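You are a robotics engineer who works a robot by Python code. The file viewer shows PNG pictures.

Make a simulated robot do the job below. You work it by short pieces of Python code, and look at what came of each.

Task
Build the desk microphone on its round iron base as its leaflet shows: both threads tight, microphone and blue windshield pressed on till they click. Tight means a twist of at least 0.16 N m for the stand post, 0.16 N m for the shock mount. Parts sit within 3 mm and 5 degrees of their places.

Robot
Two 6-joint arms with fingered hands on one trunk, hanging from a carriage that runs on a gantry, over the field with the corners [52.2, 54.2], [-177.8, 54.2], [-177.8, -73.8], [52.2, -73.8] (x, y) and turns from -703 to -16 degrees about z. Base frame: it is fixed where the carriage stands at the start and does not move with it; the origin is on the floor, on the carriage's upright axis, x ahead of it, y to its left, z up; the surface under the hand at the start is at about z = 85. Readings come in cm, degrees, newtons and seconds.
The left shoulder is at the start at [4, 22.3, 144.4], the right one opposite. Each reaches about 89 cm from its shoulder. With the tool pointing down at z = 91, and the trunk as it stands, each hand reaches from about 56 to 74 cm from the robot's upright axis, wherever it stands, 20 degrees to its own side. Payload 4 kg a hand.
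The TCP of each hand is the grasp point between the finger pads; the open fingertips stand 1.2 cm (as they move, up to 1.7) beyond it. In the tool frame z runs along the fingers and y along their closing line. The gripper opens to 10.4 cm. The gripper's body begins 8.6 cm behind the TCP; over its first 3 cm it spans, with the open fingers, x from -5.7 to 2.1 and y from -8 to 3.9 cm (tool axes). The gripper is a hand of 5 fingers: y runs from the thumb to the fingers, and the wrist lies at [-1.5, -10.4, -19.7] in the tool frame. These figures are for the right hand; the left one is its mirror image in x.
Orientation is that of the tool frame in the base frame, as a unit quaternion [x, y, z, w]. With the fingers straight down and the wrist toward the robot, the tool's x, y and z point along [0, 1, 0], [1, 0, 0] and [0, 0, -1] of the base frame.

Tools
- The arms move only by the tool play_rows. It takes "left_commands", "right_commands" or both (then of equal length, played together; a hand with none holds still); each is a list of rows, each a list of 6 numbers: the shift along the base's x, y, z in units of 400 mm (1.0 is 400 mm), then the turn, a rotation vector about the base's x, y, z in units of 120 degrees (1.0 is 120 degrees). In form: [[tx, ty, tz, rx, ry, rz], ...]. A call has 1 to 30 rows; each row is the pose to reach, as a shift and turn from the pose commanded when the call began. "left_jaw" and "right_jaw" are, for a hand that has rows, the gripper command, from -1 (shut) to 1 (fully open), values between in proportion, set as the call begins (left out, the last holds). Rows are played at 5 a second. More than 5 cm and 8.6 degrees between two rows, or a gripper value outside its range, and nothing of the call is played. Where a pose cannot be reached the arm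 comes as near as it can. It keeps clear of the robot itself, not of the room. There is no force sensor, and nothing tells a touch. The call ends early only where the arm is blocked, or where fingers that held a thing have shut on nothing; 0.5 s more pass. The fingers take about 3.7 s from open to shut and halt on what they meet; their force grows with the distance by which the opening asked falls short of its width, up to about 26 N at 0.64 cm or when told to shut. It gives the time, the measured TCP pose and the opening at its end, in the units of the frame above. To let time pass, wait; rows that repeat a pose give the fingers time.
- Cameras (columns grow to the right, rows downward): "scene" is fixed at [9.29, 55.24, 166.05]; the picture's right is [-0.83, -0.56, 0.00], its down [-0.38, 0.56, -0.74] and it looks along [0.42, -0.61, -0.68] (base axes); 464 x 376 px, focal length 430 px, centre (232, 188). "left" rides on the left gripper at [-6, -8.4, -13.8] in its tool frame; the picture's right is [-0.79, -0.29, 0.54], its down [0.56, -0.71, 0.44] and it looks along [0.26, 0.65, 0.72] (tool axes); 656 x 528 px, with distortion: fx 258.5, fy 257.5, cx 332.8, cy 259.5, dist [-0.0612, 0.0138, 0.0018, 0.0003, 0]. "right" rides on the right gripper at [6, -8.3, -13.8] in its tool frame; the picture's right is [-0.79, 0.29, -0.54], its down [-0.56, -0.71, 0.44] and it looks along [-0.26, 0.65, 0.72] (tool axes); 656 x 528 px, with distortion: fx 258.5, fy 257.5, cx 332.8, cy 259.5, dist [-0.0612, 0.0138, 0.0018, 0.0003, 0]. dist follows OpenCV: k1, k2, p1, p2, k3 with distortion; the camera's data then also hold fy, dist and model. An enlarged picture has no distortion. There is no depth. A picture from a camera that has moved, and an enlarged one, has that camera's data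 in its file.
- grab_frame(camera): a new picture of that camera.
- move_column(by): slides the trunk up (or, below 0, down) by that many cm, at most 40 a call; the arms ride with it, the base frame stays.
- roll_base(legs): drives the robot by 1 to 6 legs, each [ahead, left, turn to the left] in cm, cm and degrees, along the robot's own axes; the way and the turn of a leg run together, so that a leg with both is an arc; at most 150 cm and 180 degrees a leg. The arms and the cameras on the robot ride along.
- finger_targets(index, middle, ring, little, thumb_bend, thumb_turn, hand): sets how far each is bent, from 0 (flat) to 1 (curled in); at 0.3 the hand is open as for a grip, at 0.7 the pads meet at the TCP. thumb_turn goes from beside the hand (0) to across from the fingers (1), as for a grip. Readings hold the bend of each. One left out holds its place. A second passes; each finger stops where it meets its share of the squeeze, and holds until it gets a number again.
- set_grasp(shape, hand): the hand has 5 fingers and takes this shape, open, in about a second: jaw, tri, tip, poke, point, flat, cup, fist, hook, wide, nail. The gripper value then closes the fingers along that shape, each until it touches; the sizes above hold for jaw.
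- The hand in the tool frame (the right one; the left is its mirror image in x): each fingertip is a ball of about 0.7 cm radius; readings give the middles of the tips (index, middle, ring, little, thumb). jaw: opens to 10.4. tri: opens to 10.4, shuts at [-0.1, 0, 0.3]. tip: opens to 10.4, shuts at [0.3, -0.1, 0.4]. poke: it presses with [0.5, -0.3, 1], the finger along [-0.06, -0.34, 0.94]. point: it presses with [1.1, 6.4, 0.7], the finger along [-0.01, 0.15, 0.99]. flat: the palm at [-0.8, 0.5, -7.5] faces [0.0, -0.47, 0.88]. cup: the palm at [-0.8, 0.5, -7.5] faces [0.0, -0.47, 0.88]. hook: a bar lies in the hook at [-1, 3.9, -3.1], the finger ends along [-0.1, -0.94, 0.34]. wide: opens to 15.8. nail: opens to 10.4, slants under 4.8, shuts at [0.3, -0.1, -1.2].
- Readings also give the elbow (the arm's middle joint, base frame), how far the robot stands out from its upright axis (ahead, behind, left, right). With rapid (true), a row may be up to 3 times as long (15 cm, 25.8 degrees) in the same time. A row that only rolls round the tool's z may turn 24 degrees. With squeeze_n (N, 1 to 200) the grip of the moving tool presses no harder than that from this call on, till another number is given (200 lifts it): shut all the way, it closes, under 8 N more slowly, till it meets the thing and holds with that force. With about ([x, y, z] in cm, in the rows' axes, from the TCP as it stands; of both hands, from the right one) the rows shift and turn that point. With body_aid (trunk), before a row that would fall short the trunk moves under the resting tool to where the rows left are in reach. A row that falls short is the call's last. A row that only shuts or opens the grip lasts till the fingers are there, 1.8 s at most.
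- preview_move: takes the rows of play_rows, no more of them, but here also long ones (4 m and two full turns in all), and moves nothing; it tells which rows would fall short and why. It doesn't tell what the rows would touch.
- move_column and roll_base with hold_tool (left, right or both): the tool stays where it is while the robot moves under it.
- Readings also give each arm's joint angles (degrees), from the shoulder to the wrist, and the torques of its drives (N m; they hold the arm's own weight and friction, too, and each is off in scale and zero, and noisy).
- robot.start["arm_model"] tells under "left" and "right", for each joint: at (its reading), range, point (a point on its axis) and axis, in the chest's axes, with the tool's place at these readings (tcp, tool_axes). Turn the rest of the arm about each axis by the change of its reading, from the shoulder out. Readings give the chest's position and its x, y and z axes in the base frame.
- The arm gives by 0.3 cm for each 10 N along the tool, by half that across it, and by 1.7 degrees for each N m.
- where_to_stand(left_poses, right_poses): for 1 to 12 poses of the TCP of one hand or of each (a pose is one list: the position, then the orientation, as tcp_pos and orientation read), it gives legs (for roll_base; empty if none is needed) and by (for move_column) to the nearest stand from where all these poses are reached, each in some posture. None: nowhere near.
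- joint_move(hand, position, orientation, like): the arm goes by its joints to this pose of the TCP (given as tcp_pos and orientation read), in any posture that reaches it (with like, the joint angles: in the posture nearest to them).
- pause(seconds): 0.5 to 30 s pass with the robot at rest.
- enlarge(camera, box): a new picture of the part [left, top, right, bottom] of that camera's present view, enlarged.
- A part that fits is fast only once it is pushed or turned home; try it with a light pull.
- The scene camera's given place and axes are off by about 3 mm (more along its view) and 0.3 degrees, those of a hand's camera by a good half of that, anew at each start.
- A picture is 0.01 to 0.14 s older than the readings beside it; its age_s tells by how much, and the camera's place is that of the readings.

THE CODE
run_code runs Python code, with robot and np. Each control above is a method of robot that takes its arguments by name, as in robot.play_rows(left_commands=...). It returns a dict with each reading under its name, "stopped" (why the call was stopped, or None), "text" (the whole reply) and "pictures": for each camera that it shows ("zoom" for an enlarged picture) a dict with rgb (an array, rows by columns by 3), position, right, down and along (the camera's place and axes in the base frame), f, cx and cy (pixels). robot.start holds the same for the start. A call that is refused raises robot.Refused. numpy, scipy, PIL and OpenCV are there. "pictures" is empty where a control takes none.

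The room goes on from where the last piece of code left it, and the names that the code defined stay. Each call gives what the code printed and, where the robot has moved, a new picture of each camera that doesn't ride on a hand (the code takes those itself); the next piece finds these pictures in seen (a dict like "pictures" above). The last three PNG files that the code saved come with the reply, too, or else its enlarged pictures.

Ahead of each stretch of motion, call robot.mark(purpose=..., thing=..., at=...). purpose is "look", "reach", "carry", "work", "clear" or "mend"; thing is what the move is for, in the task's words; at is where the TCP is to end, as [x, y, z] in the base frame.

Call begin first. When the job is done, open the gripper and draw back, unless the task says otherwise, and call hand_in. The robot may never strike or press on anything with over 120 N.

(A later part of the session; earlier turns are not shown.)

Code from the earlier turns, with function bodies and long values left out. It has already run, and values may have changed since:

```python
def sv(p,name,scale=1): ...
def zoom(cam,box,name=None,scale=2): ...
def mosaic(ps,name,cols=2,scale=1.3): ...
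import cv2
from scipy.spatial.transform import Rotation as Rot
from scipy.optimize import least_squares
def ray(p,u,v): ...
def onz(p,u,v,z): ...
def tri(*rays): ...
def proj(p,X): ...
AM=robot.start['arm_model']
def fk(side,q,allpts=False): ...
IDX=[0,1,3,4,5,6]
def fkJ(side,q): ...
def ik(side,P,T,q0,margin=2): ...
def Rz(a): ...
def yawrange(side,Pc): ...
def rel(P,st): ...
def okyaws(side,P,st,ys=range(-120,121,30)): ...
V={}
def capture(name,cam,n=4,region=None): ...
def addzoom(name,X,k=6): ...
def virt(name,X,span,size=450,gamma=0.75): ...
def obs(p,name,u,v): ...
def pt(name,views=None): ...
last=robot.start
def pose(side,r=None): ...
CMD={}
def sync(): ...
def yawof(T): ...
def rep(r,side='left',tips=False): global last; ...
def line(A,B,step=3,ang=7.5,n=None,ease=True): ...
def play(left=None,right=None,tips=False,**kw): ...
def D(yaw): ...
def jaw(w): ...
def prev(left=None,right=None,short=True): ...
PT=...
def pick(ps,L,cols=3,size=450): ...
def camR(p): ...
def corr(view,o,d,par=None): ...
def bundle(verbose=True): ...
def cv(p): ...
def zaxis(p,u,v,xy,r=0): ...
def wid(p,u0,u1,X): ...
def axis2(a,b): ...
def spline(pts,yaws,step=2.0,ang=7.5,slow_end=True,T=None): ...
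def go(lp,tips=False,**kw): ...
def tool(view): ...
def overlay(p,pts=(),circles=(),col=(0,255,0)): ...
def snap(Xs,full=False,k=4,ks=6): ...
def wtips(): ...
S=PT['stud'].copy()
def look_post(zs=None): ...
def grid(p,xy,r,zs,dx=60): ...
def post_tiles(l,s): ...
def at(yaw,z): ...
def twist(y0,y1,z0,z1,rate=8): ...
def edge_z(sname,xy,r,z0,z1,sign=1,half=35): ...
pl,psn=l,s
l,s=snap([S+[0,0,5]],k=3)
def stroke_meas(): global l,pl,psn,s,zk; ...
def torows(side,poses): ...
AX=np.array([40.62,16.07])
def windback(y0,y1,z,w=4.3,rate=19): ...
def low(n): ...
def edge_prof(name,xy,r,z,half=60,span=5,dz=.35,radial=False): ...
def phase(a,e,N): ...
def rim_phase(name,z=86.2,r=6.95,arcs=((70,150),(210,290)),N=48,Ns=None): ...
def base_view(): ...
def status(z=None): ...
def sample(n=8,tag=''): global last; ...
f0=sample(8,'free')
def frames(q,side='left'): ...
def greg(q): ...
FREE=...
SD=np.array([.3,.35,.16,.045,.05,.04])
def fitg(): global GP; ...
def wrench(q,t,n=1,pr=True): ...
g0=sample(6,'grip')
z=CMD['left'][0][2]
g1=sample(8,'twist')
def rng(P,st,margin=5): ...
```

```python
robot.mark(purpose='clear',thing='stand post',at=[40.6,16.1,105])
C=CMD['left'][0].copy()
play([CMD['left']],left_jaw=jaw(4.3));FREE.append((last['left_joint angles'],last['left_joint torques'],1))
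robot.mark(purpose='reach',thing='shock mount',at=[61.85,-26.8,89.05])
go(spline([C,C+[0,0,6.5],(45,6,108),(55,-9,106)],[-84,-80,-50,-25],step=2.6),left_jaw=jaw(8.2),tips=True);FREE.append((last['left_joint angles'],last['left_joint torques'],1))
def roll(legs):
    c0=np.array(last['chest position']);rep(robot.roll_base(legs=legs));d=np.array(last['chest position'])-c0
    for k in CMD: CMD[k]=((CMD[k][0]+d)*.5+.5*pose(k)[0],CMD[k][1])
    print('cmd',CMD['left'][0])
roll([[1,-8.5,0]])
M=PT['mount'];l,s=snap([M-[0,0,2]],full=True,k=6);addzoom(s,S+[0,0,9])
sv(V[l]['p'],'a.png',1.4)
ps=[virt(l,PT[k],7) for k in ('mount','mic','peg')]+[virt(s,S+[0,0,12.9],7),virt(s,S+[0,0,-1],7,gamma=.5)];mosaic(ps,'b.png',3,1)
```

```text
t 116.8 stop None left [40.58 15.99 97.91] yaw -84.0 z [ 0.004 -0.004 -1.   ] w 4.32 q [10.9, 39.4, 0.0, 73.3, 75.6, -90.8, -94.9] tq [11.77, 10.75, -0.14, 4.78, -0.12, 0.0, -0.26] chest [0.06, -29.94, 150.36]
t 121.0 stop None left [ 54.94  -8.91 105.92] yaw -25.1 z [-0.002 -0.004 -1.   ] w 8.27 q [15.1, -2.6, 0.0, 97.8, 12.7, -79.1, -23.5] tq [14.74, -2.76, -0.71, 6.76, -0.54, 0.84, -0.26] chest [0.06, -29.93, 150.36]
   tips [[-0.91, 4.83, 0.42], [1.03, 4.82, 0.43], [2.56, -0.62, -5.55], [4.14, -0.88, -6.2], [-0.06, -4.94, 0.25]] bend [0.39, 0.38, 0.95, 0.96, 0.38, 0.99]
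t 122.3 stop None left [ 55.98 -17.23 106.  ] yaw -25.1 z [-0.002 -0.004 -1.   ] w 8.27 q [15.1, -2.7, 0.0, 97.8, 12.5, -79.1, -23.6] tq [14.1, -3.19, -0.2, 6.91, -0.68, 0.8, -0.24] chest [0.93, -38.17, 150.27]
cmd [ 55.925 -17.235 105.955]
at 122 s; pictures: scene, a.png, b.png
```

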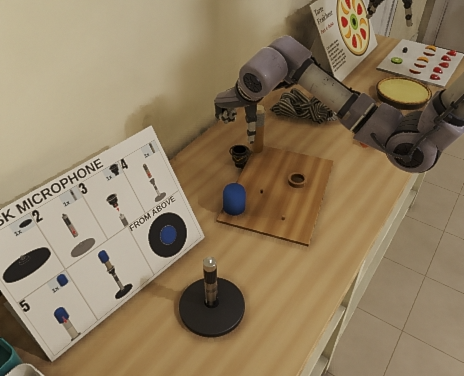

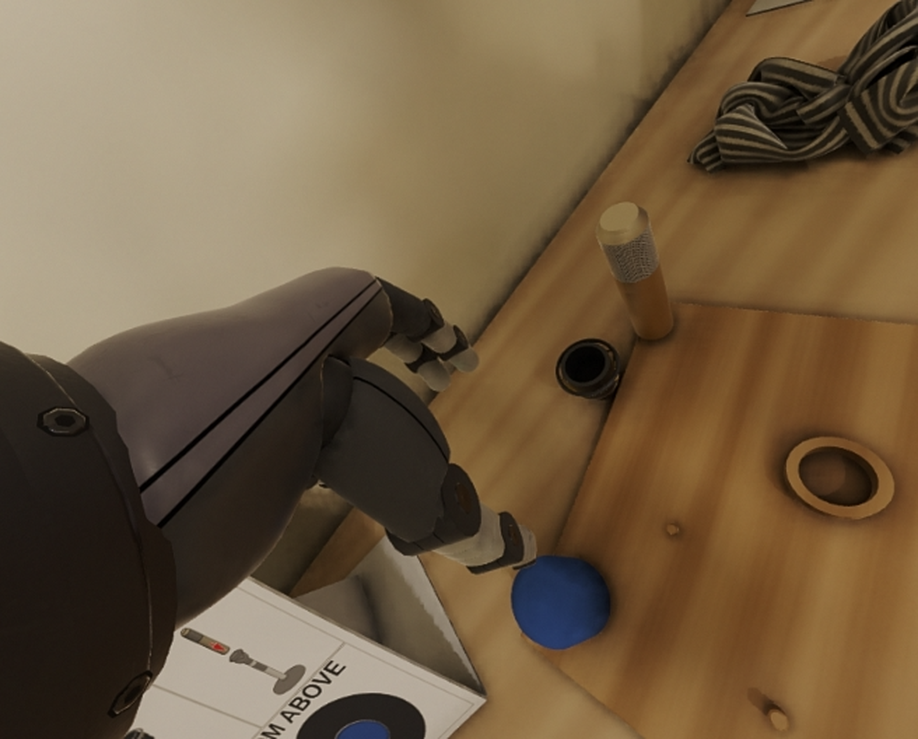

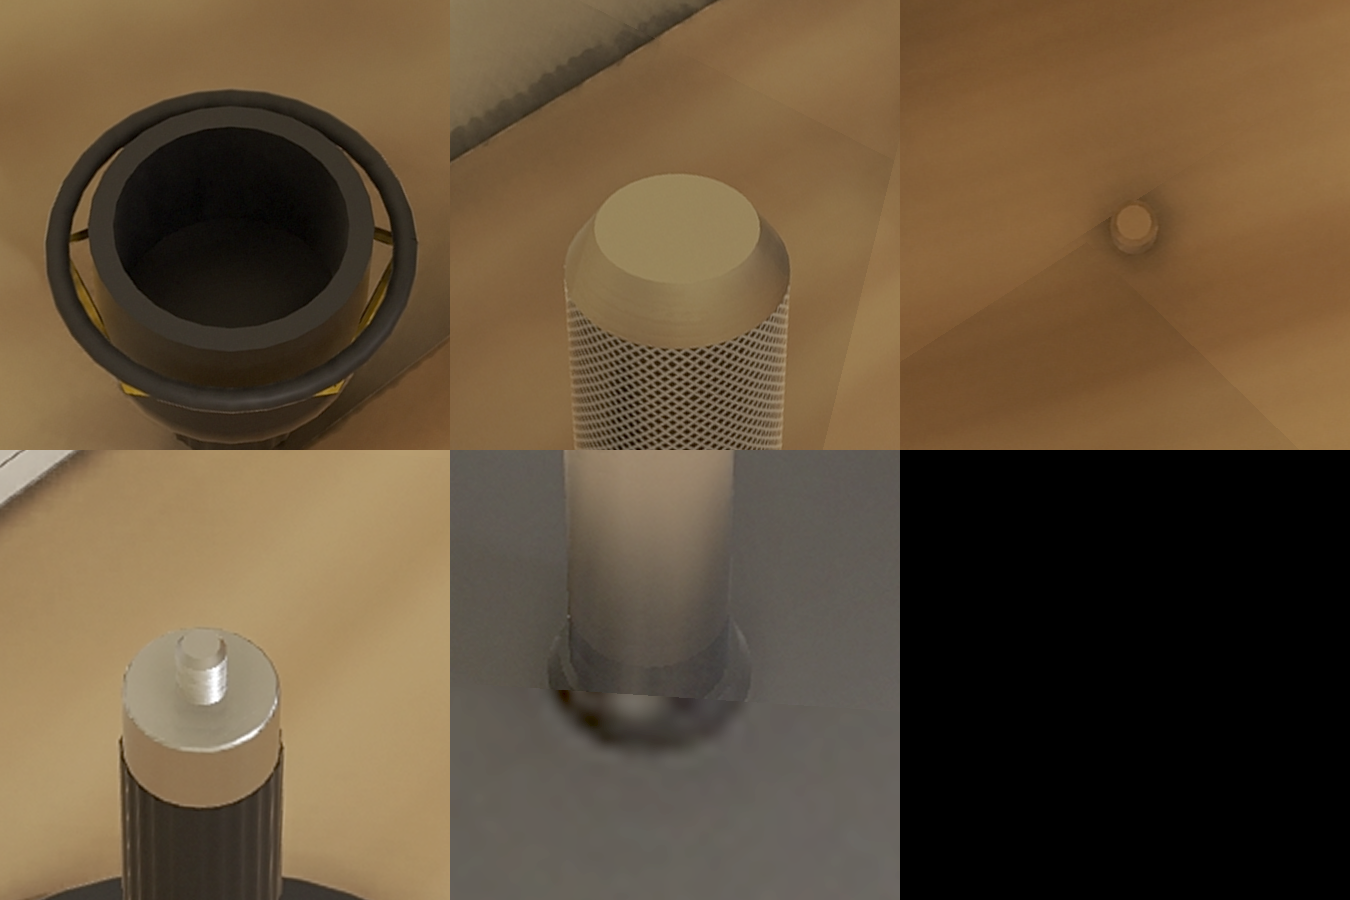

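```python
pick(ps,[('mount',231.5,226.5),('mic',677.5,228),('peg',1134.5,222),('ptop',202,642.5)])
bundle(False)
print('post top',onz(cv(ps[3]),202,192.5,87.735+14.15))
M=PT['mount'].copy();G=np.r_[M[:2],89.1]-D(-25)@np.array([.05,.05,0])
C=CMD['left'][0].copy()
go(spline([C,G+[-.6,1.0,9],G+[0,0,4.5],G],[-25]*4,step=2.0),tips=True);FREE.append((last['left_joint angles'],last['left_joint torques'],1))
l,s=snap([M-[0,0,2]],k=3);sv(V[l]['p'],'a.png',1.4)
cs=[(M,2.25),(M-[0,0,5.75],1.35)]
mosaic([overlay(virt(l,M-[0,0,2],12,650),wtips(),cs),overlay(virt(s,M+[0,0,1],16,650),wtips(),cs)],'b.png',2,1)
```

```text
lfR [53.85   2.337 86.093] [0.066 0.072 0.17 ]
lfL [59.114 42.204 86.136] [0.083 0.085 0.163]
lfM [61.706 11.461 97.643] [0.076 0.059 0.147]
lfF [62.298 16.335 97.392] [0.066 0.058 0.137]
lfE [60.346  1.477 97.412] [0.09  0.086 0.165]
lfT [ 66.921   0.559 108.822] [0.295 0.209 0.209]
stud [40.622 16.146 88.971] [0.05  0.05  0.147]
post [ 40.2   -14.176 100.064] [0.061 0.06  0.125]
mic [ 60.65  -34.703 100.961] [0.102 0.097 0.143]
mount [ 61.859 -26.819  90.74 ] [0.088 0.083 0.147]
peg [ 49.81  -19.474  87.109] [0.066 0.069 0.135]
post top [ 40.615  16.061 101.885]
t 125.4 stop None left [ 61.75 -26.91  89.08] yaw -25.1 z [-0.003 -0.002 -1.   ] w 8.27 q [29.7, -10.8, 0.0, 42.5, 6.5, -38.3, -26.3] tq [17.78, -6.13, -0.94, 6.44, -0.76, 0.73, -0.27] chest [0.93, -38.18, 150.27]
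   tips [[-0.91, 4.83, 0.42], [1.03, 4.82, 0.43], [2.56, -0.62, -5.55], [4.14, -0.88, -6.2], [-0.06, -4.94, 0.25]] bend [0.39, 0.38, 0.95, 0.96, 0.38, 0.99]
at 125 s; pictures: scene, a.png, b.png
```

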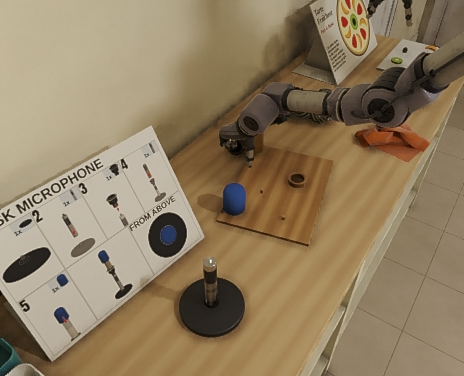

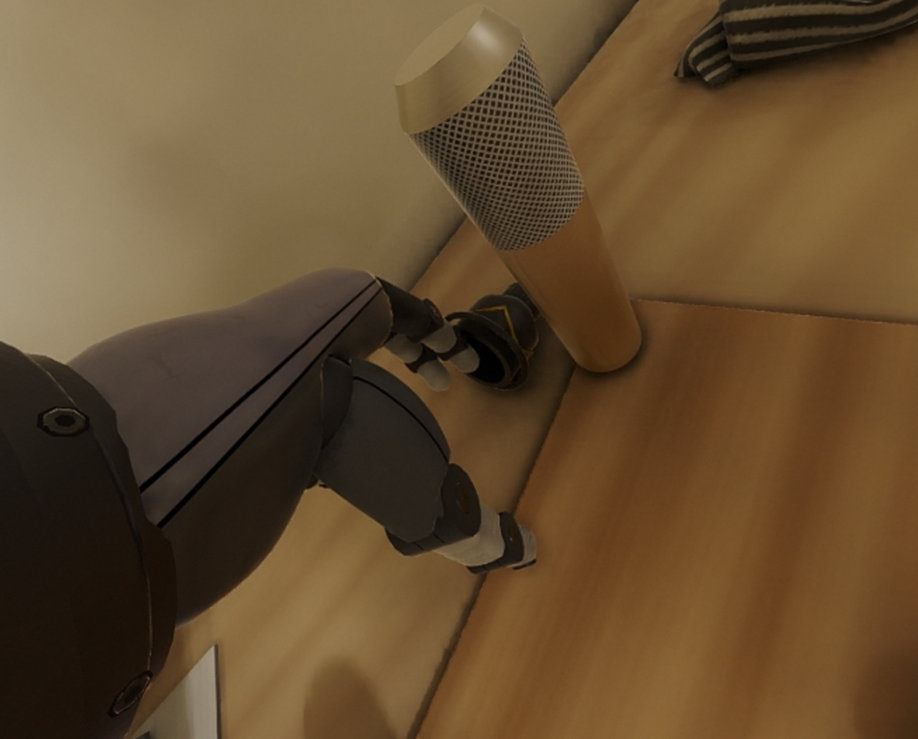

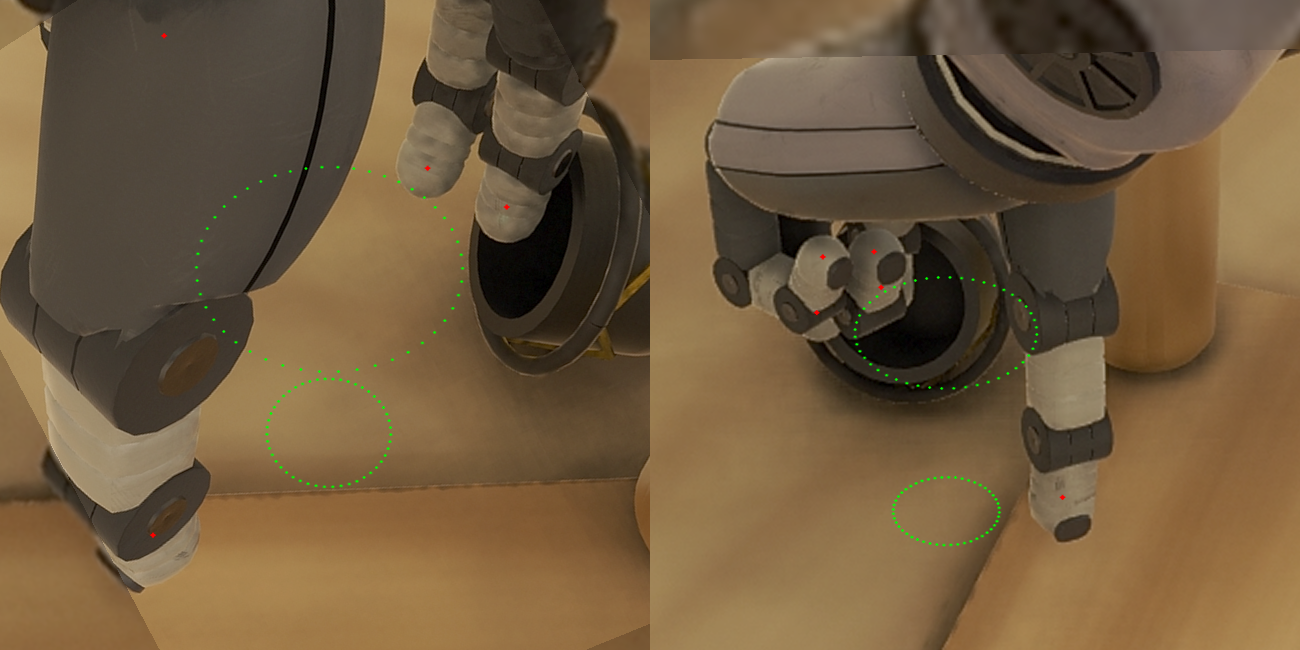

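```python
l0,s0=l,s
X=np.array([65,-31,87.5]);l,s=snap([X],k=5)
ps=[virt(l,X,10,650,.6),virt(s,X,10,650,.6),virt(l0,X,10,650,.6),virt(s0,X,10,650,.6)]
mosaic(ps,'a.png',2,1)
capture('R1','right');sv(V['R1']['p'],'b.png',1.3);print(V['R1']['p']['position'])
```

```text
[ 33.36 -68.39 131.17]
at 125 s; pictures: a.png, b.png
```

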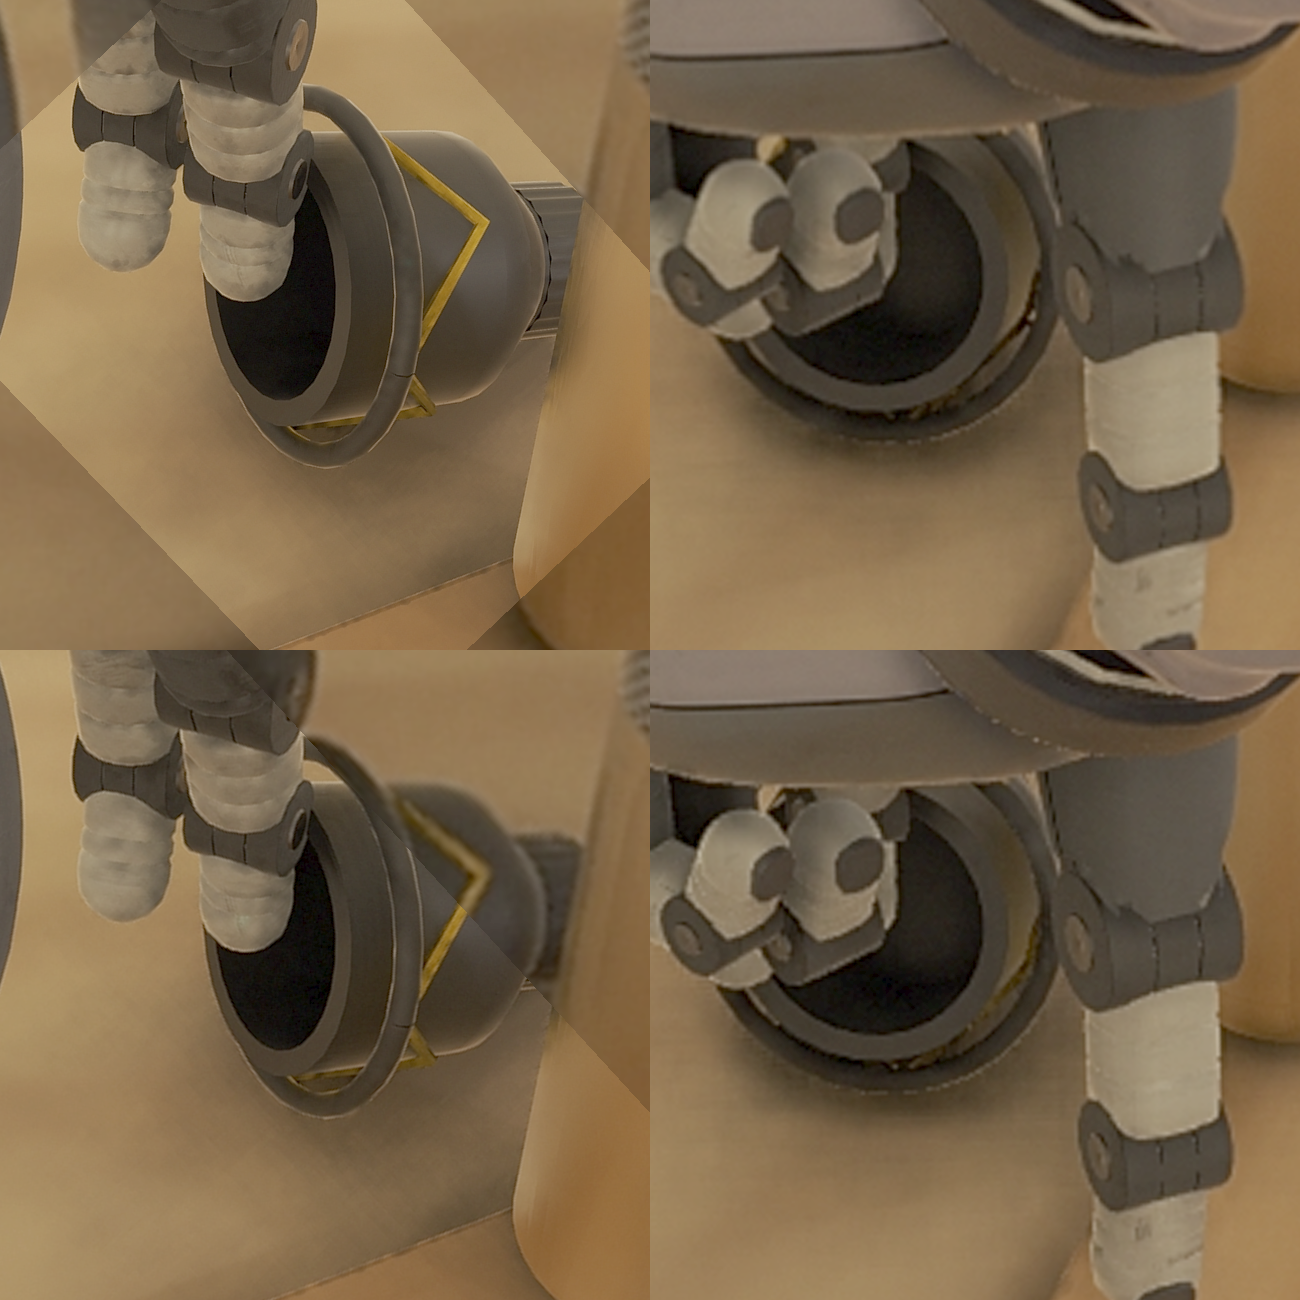

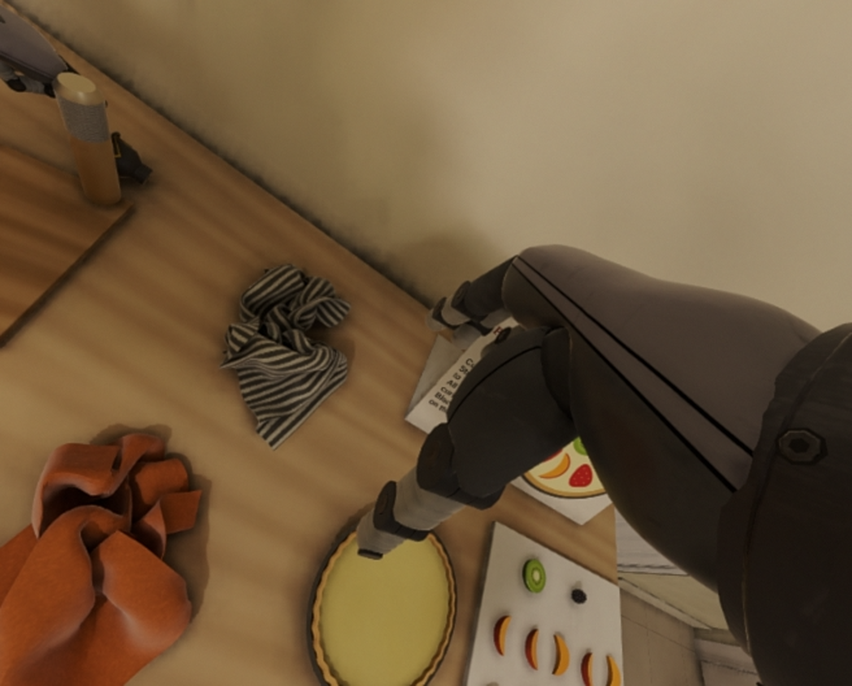

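```python
def axvec(t): return Rot.from_euler('yz',[t[0],t[1]],degrees=True).apply([0,0,1.])
def circ(c,a,r,n=360):
    u=np.cross(a,[.3,.9,.1]);u/=np.linalg.norm(u);v=np.cross(a,u);t=np.linspace(0,2*np.pi,n,endpoint=False)
    return c+r*(np.cos(t)[:,None]*u+np.sin(t)[:,None]*v)
def fitcirc(data,c0,a0):
    "data: (picture,h,r,pixels); returns centre of the h=0 circle and the axis"
    a0=np.array(a0,float)/np.linalg.norm(a0);u=np.cross(a0,[.3,.9,.1]);u/=np.linalg.norm(u);v=np.cross(a0,u)
    def un(x): a=a0+x[3]*u+x[4]*v;return x[:3],a/np.linalg.norm(a)
    qs=[cv(d[0]) for d in data]
    def f(x):
        c,a=un(x);out=[]
        for q,(p,h,r,px) in zip(qs,data):
            U=proj(q,circ(c+h*a,a,r));Tn=np.roll(U,-1,0)-np.roll(U,1,0);Tn/=np.linalg.norm(Tn,axis=1)[:,None]
            for w in px:
                d=U-w;i=np.argmin((d*d).sum(1));out.append(d[i,0]*Tn[i,1]-d[i,1]*Tn[i,0])
        return np.array(out)
    r=least_squares(f,np.r_[c0,0,0],diff_step=None);c,a=un(r.x);print('centre',c,'axis',a,'rms px %.2f'%r.fun.std());return c,a
def ov3(p,c,a,prof,pts=()):
    q=cv(p);im=p['rgb'].copy()
    for h,r in prof:
        for u in proj(q,circ(c+h*a,a,r,48))-.5: cv2.circle(im,(int(u[0]*16),int(u[1]*16)),14,(0,255,0),-1,cv2.LINE_AA,4)
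    return overlay(dict(p,rgb=im),pts)
sh=lambda L,dx=0,dy=0:[(x-dx,y-dy) for x,y in L]
data=[(ps[0],0,1.85,[(335,290),(330,240),(320,365),(300,392),(279,400),(250,383),(228,340),(218,300),(312,205)]),
(ps[0],0,2.25,[(352,290),(343,225),(333,385),(305,418),(280,426),(240,400),(213,345),(203,290)]),
(ps[1],0,1.85,sh([(983,275),(970,220),(940,185),(965,340),(925,374),(875,387),(820,373),(785,343)],650)),
(ps[1],0,2.25,sh([(1008,275),(985,200),(940,155),(985,355),(935,398),(875,412),(810,396),(760,355)],650))]
mc,ma=fitcirc(data,[65,-30,88],[-.3,.9,.3])
MP=[(0,1.85),(0,2.25),(-.58,2.75),(-3.15,2.25),(-4.4,1.35),(-5.72,1.35)]
print('tilt above horizontal',np.degrees(np.arcsin(ma[2])),'azimuth',np.degrees(np.arctan2(ma[1],ma[0])),'lowest',[round(circ(mc+h*ma,ma,r)[:,2].min(),2) for h,r in MP],'foot',mc-5.72*ma)
addzoom('R1',mc-2*ma)
mosaic([ov3(p,mc,ma,MP) for p in (ps[0],ps[1],virt('R1',mc-2*ma,14,650,.6))],'a.png',3,.8)
print(wtips())
```

```text
centre [ 65.592 -30.173  88.071] axis [-0.258  0.898  0.356] rms px 2.41
tilt above horizontal 20.866006079588807 azimuth 106.02767189214781 lowest [np.float64(86.34), np.float64(85.97), np.float64(85.29), np.float64(84.85), np.float64(85.24), np.float64(84.77)] foot [ 67.067 -35.31   86.033]
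[array([ 65.738, -29.782,  88.653]), array([ 66.551, -28.02 ,  88.636]), array([ 62.292, -24.317,  94.623]), array([ 62.728, -22.774,  95.268]), array([ 57.249, -24.872,  88.841])]
at 125 s; pictures: a.png
```

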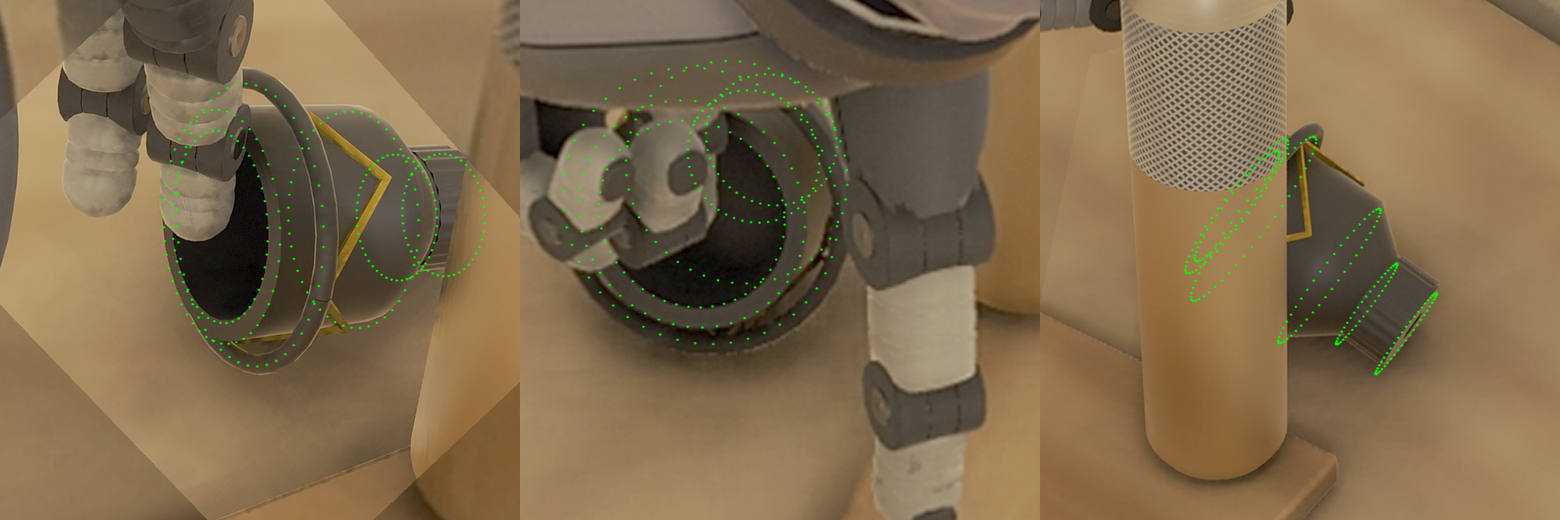

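```python
for P,T in spline([C,G+[-.6,1.0,9],G+[0,0,4.5],G],[-25]*4,step=2.0): print(P-G)
print([(n,round(yawof(V[n]['tool'][1]))) for n in V if 'tool' in V[n]])
def tooldots(sname,lname,span=12,size=650):
    P,T=V[lname]['tool'];p=virt(sname,P+T@[1.5,1,-2],span,size,.6)
    return ov3(p,P+T@[0,0,-1.65],-T[:,2],[(0,2.25),(-.58,2.95)],[P+T@np.array(t) for t in V[lname]['read']['left_fingertips']])
pt4=[tooldots('S12','L12'),tooldots('S17','L17'),tooldots('S23','L23'),tooldots(s0,l0)]
mosaic(pt4,'a.png',2,1)
```

```text
[-5.384  8.82  16.555]
[-4.441  7.284 15.83 ]
[-3.541  5.816 14.93 ]
[-2.698  4.44  13.848]
[-1.93   3.185 12.58 ]
[-1.26   2.089 11.124]
[-0.721  1.201  9.484]
[-0.33   0.551  7.696]
[-0.067  0.112  5.823]
[0.    0.    3.887]
[0.    0.    1.944]
[0.    0.    0.583]
[0. 0. 0.]
[('L3', -45), ('L11', -45), ('L12', 80), ('L13', 80), ('L14', 80), ('L15', 80), ('L16', -100), ('L17', 120), ('L18', -100), ('L19', -100), ('L20', -100), ('L21', -100), ('L22', -100), ('L23', 0), ('L25', -52), ('L27', -71), ('L29', -71), ('L31', -71), ('L33', -83), ('L35', -25), ('L36', -25), ('L37', -25)]
at 125 s; pictures: a.png
```

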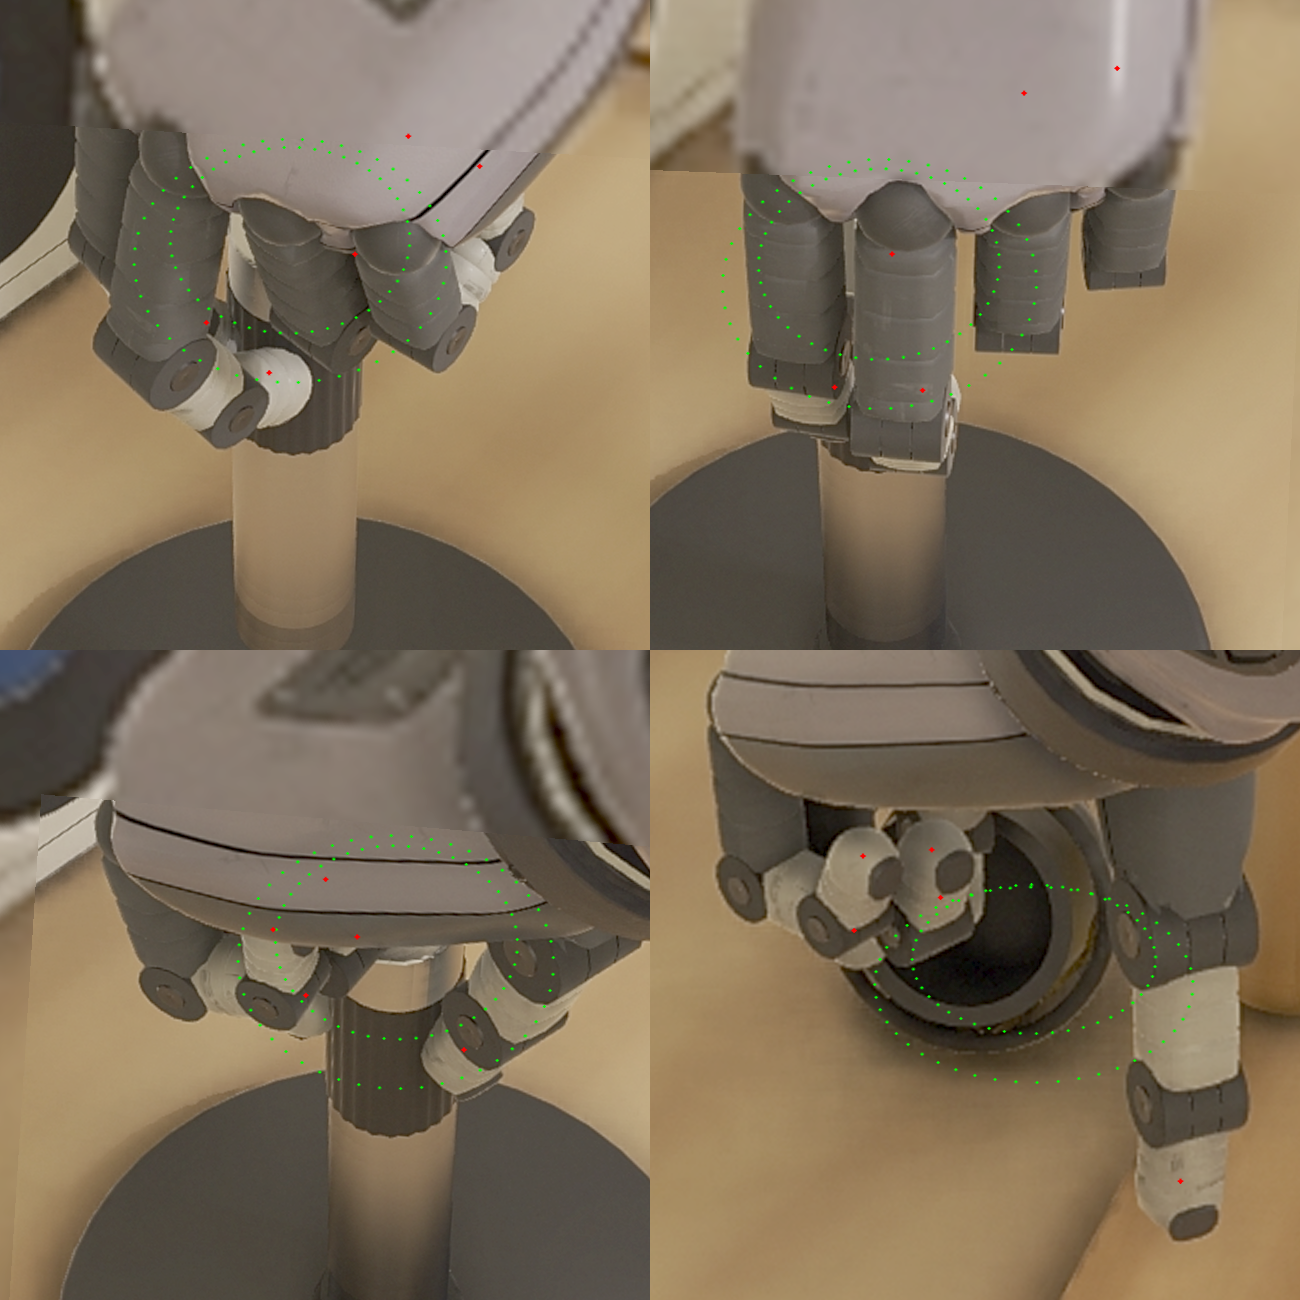

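```python
def tray(p,lname,u,v):
    P,T=V[lname]['tool'];o,d=ray(cv(p),u,v);return T.T@(o-P),T.T@d
print('ring PIP +x hub',tri(tray(pt4[0],'L12',355,343),tray(pt4[1],'L17',411,322)))
print('little PIP hub',tri(tray(pt4[0],'L12',455,336),tray(pt4[1],'L17',516,260),tray(pt4[2],'L23',168,344)))
print('little DIP hub',tri(tray(pt4[0],'L12',516,238),tray(pt4[2],'L23',267,354)))
print('middle PIP hub',tri(tray(pt4[0],'L12',185,375),tray(pt4[1],'L17',301,432)))
def onx(r,x): o,d=r;return o+d*(x-o[0])/d[0]
print('now: little PIP',onx(tray(pt4[3],l0,88,238),5.75),'little DIP',onx(tray(pt4[3],l0,168,277),5.1),'ring DIP',onx(tray(pt4[3],l0,240,283),3.5))
print('middle PIP',onx(tray(pt4[0],'L12',185,375),1.9),'DIP',onx(tray(pt4[0],'L12',241,415),1.8),'ring PIP',onx(tray(pt4[0],'L12',355,343),3.8))
print('thumb open: MCP',onx(tray(pt4[3],l0,476,274),1.15),'IP',onx(tray(pt4[3],l0,492,452),.95))
```

```text
ring PIP +x hub (array([ 3.518,  1.638, -2.896]), [0.23366440182474044, 0.23366440182474185])
little PIP hub (array([ 5.295,  1.014, -4.34 ]), [0.2563856884140381, 0.31873928781196215, 0.1461652500785636])
little DIP hub (array([ 4.865, -0.983, -5.455]), [0.08927421393956296, 0.0892742139395605])
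middle PIP hub (array([ 1.831,  4.204, -2.63 ]), [0.1661153308102056, 0.16611533081020652])
now: little PIP [ 5.75   0.819 -5.039] little DIP [ 5.1   -0.897 -5.014] ring DIP [ 3.5   -0.702 -4.107]
middle PIP [ 1.9    4.18  -2.936] DIP [ 1.8    2.81  -0.416] ring PIP [ 3.8    1.793 -3.662]
thumb open: MCP [ 1.15  -4.856 -6.064] IP [ 0.95  -5.158 -2.178]
at 125 s; pictures: none, as the robot has not moved
```

```python
SEEDS=[AM['left']['at'],[-10,30,0,100,0,-60,30],[10,45,0,100,60,-80,-40]]
def bik(P,T,st,margin=5):
    best=None
    for q0 in SEEDS:
        q,e=ik('left',rel(P,st),Rz(-st[3])@T,q0,margin)
        if e<.1: return np.round(q[IDX]).astype(int).tolist()
    return None
for st in [(0,-33,150.4,0),(0,-33,155,0),(-3,-33,155,0),(0,-25,155,0),(-4,-42,155,0),(-2,-44,158,0)]:
    print(st,'ring',bik((44.1,-28.4,98),D(-70),st),'ws',bik((52.7,-10.2,91),D(0),st),'screw',rng((40.6,16.1,104.6),st))
    for z in (116,125): print('    z',z,[(y,bik((40.6,16.1,z),D(y),st)) for y in (-30,0,30,60)])
ps=[virt(n,(44.1,-28.6,87.4),7) for n in ('L35','L2','S1','R0','L1')];mosaic(ps,'a.png',3,1)
```

```text
(0, -33, 150.4, 0) ring None ws [8, -5, 76, -7, -47, 2] screw ([-100, 110], 18)
    z 116 [(-30, None), (0, None), (30, None), (60, [-5, 40, 122, 6, -100, 71])]
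    z 125 [(-30, None), (0, None), (30, None), (60, [-18, 88, 133, 40, -89, 109])]
(0, -33, 155, 0) ring None ws [10, -5, 64, -7, -37, 3] screw ([-100, 120], 16)
    z 116 [(-30, None), (0, None), (30, [-23, 58, 120, 19, -65, 65]), (60, [-7, 35, 116, 0, -93, 69])]
    z 125 [(-30, None), (0, None), (30, None), (60, [-3, 47, 126, 13, -106, 75])]
(-3, -33, 155, 0) ring [12, -17, 79, 18, -78, -70] ws [16, -4, 56, -7, -35, 4] screw ([-110, 130], 15)
    z 116 [(-30, [-15, 71, 106, 80, -45, -21]), (0, [-22, 67, 113, 42, -45, 31]), (30, [-12, 47, 116, 18, -72, 52]), (60, [0, 30, 110, -3, -93, 64])]
    z 125 [(-30, None), (0, None), (30, None), (60, [7, 37, 119, 5, -107, 64])]
(0, -25, 155, 0) ring None ws [11, -13, 60, -21, -35, 12] screw ([-110, 120], 13)
    z 116 [(-30, [-26, 72, 121, 61, -40, 0]), (0, [-22, 54, 126, 29, -59, 34]), (30, [-11, 30, 126, 4, -84, 45]), (60, [-2, 13, 119, -19, -98, 57])]
    z 125 [(-30, None), (0, None), (30, [-7, 43, 136, 16, -97, 54]), (60, None)]
(-4, -42, 155, 0) ring [13, -5, 81, 30, -81, -71] ws [20, 5, 52, 8, -35, -5] screw ([-60, 130], 17)
    z 116 [(-30, [-3, 67, 86, 91, -56, -42]), (0, [-19, 73, 99, 62, -37, 14]), (30, [-14, 61, 103, 31, -57, 52]), (60, [0, 45, 101, 11, -83, 67])]
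    z 125 [(-30, None), (0, None), (30, None), (60, [1, 57, 110, 23, -92, 73])]
(-2, -44, 158, 0) ring [10, -2, 79, 33, -77, -74] ws [20, 7, 46, 13, -29, -10] screw ([-50, 130], 19)
    z 116 [(-30, [-5, 67, 81, 95, -54, -49]), (0, [-23, 72, 95, 65, -32, 9]), (30, [-19, 62, 99, 30, -49, 53]), (60, [-6, 47, 98, 12, -75, 71])]
    z 125 [(-30, None), (0, None), (30, None), (60, [-12, 67, 110, 28, -80, 83])]
at 125 s; pictures: a.png
```

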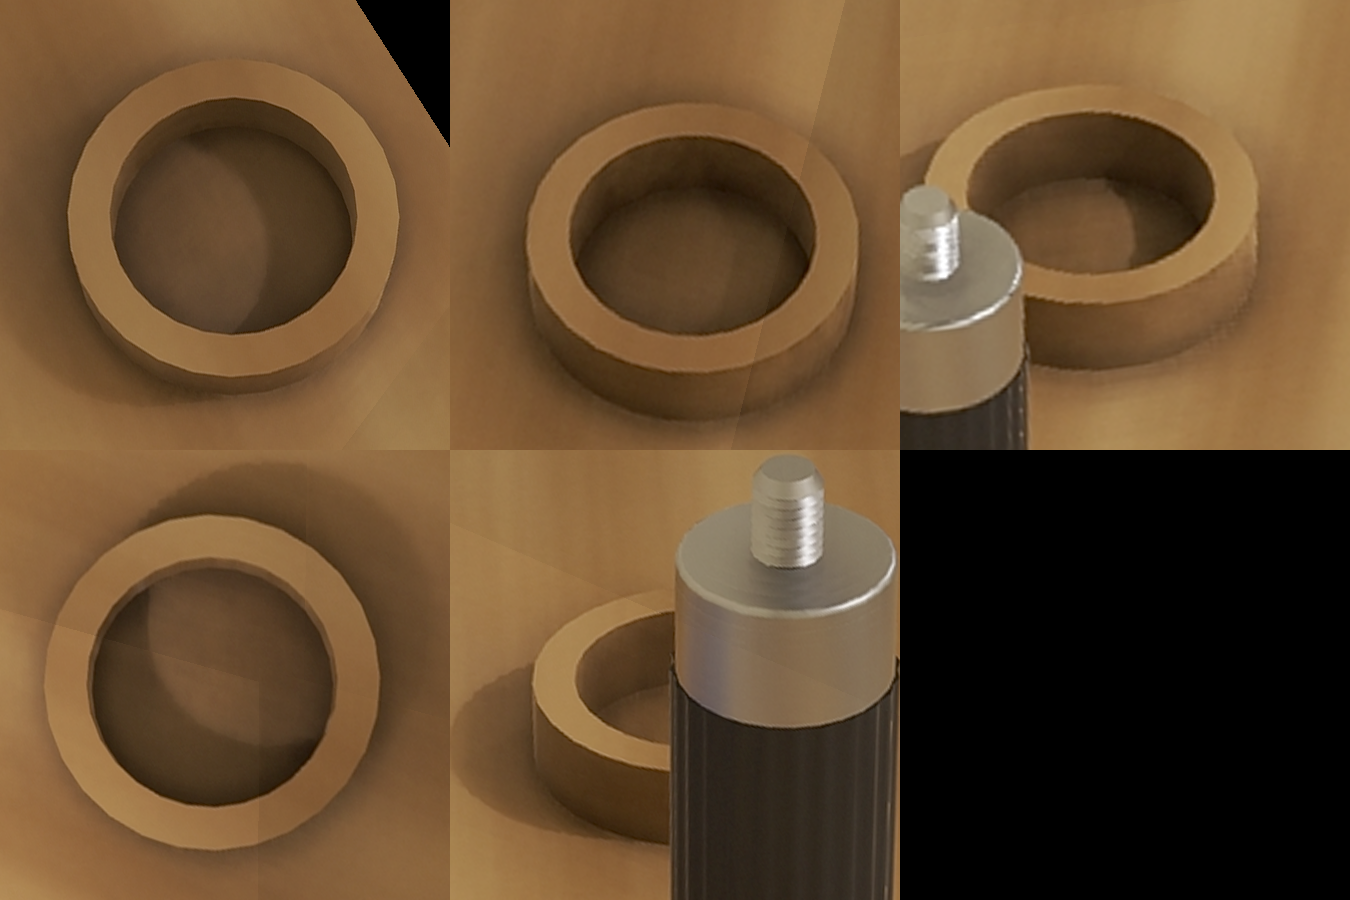

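```python
pick(ps,[('ring',234,216),('ring',692.5,235.5),('ring',1091,193),('ring',212,682)]);bundle(False)
MIC=PT['mic'].copy();C=CMD['left'][0].copy()
robot.mark(purpose='mend',thing='microphone',at=[float(MIC[0]),float(MIC[1]),99.0])
U=np.r_[MIC[:2]-[5,-10.5],105.5]
lp=[(C+k*np.array([-.26,.9,.36]),D(-25)) for k in (.4,1.1)];C1=lp[-1][0]
lp+=spline([C1,C1+[-.5,1.2,2],(58.5,-24.2,98),U],[-25,-25,-27,-45],step=2.2)
go(lp,left_jaw=jaw(6.4))
roll([[5,-10.5,0]]);FREE.append((last['left_joint angles'],last['left_joint torques'],1))
l,s=snap([mc-2*ma,MIC-[0,0,3]],k=4)
sv(V[l]['p'],'a.png',1.3)
cs=[(MIC,1.3),(MIC-[0,0,.87],1.8)]
mosaic([ov3(virt(l,mc-2*ma,11,gamma=.6),mc,ma,MP),ov3(virt(s,mc-2*ma,11,gamma=.6),mc,ma,MP),overlay(virt(l,MIC,9),wtips(),cs),overlay(virt(s,MIC,12),wtips(),cs)],'b.png',2,1.3)
```

```text
lfR [53.853  2.339 86.075] [0.066 0.071 0.167]
lfL [59.112 42.211 86.118] [0.082 0.084 0.159]
lfM [61.709 11.465 97.627] [0.076 0.059 0.144]
lfF [62.3   16.34  97.376] [0.066 0.058 0.134]
lfE [60.352  1.479 97.392] [0.089 0.086 0.162]
lfT [ 66.936   0.556 108.8  ] [0.292 0.209 0.204]
stud [40.621 16.147 88.956] [0.05  0.05  0.144]
post [ 40.207 -14.178 100.047] [0.06  0.059 0.121]
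mic [ 60.667 -34.712 100.936] [0.095 0.093 0.134]
mount [ 61.87  -26.819  90.717] [0.085 0.082 0.14 ]
peg [ 49.813 -19.469  87.096] [0.066 0.069 0.132]
ring [ 43.892 -28.681  87.315] [0.07  0.079 0.135]
t 128.4 stop None left [ 55.7  -24.26 105.54] yaw -44.8 z [ 0.002  0.001 -1.   ] w 6.4 q [18.4, -9.0, 0.0, 93.5, 16.2, -84.6, -41.6] tq [16.02, -4.74, -0.65, 6.18, -0.29, 0.59, -0.26] chest [0.93, -38.18, 150.27]
t 129.8 stop None left [ 60.79 -34.59 105.59] yaw -44.8 z [ 0.002  0.001 -1.   ] w 6.4 q [18.4, -9.0, 0.0, 93.4, 16.3, -84.5, -41.5] tq [15.25, -4.64, -0.32, 6.73, -0.37, 0.68, -0.26] chest [5.93, -48.6, 150.46]
cmd [ 60.729 -34.611 105.64 ]
at 130 s; pictures: scene, a.png, b.png
```

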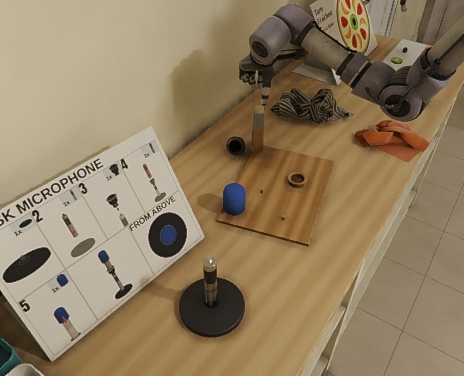

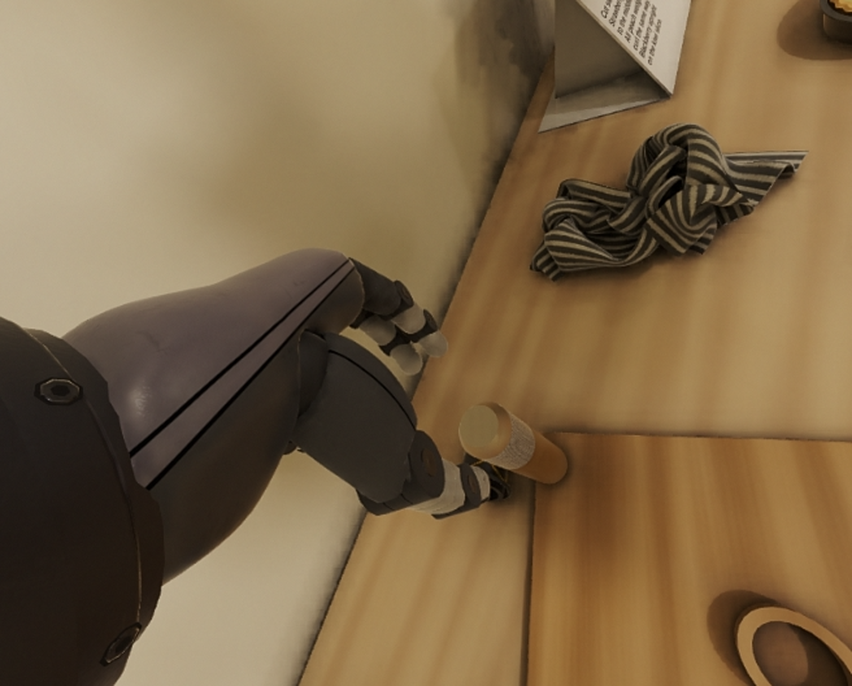

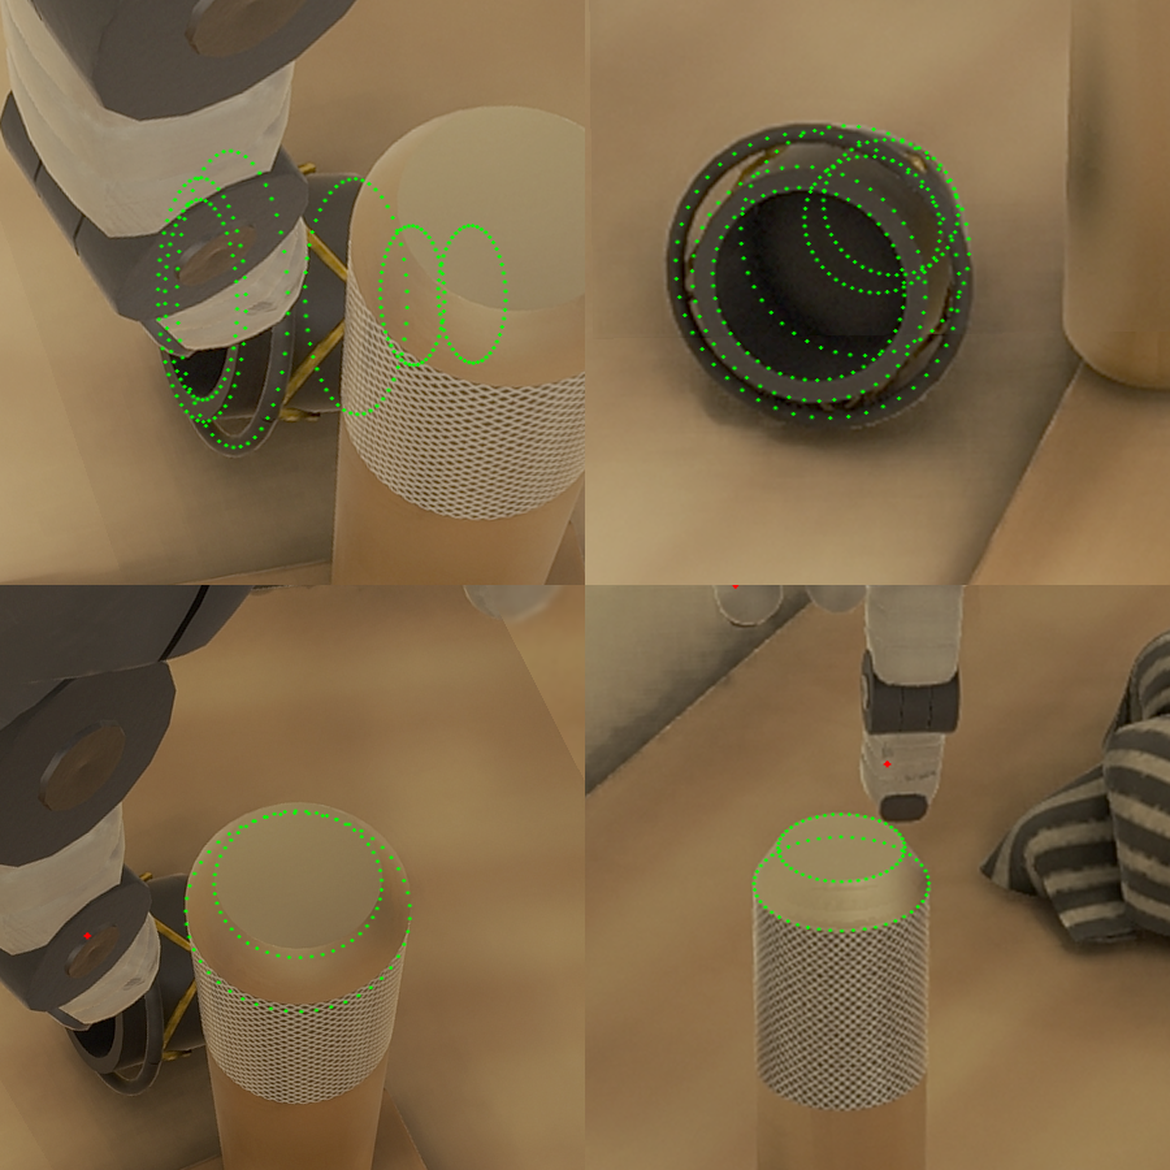

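```python
G=np.r_[MIC[:2],99.25]-D(-45)@np.array([0,0.0,0]);C=CMD['left'][0].copy()
go([(G+[0,0,z],D(-45)) for z in (5.6,4.3,3.0,1.9,1.1,.5,.15,0)],tips=True)
l,s=snap([MIC-[0,0,3]],k=3)
cs=[(MIC,1.3),(MIC-[0,0,.87],1.8),(np.r_[MIC[:2],86.2],1.8)]
ps=[virt(l,MIC-[0,0,2],10,600),virt(s,MIC,12,600)]
mosaic([overlay(p,wtips(),cs) for p in ps],'b.png',2,1)
```

```text
t 131.7 stop None left [ 60.59 -34.83  99.18] yaw -44.8 z [ 0.002  0.001 -1.   ] w 6.4 q [16.9, -8.0, 0.0, 84.0, 17.9, -74.1, -45.1] tq [14.19, -5.13, -0.15, 6.64, -0.42, 0.73, -0.27] chest [5.94, -48.63, 150.46]
   tips [[-0.86, 3.92, 0.37], [1.01, 3.9, 0.43], [2.6, -0.72, -5.55], [4.21, -0.91, -6.05], [-0.01, -3.99, 0.28]] bend [0.45, 0.46, 0.95, 0.96, 0.45, 0.99]
at 132 s; pictures: scene, b.png
```

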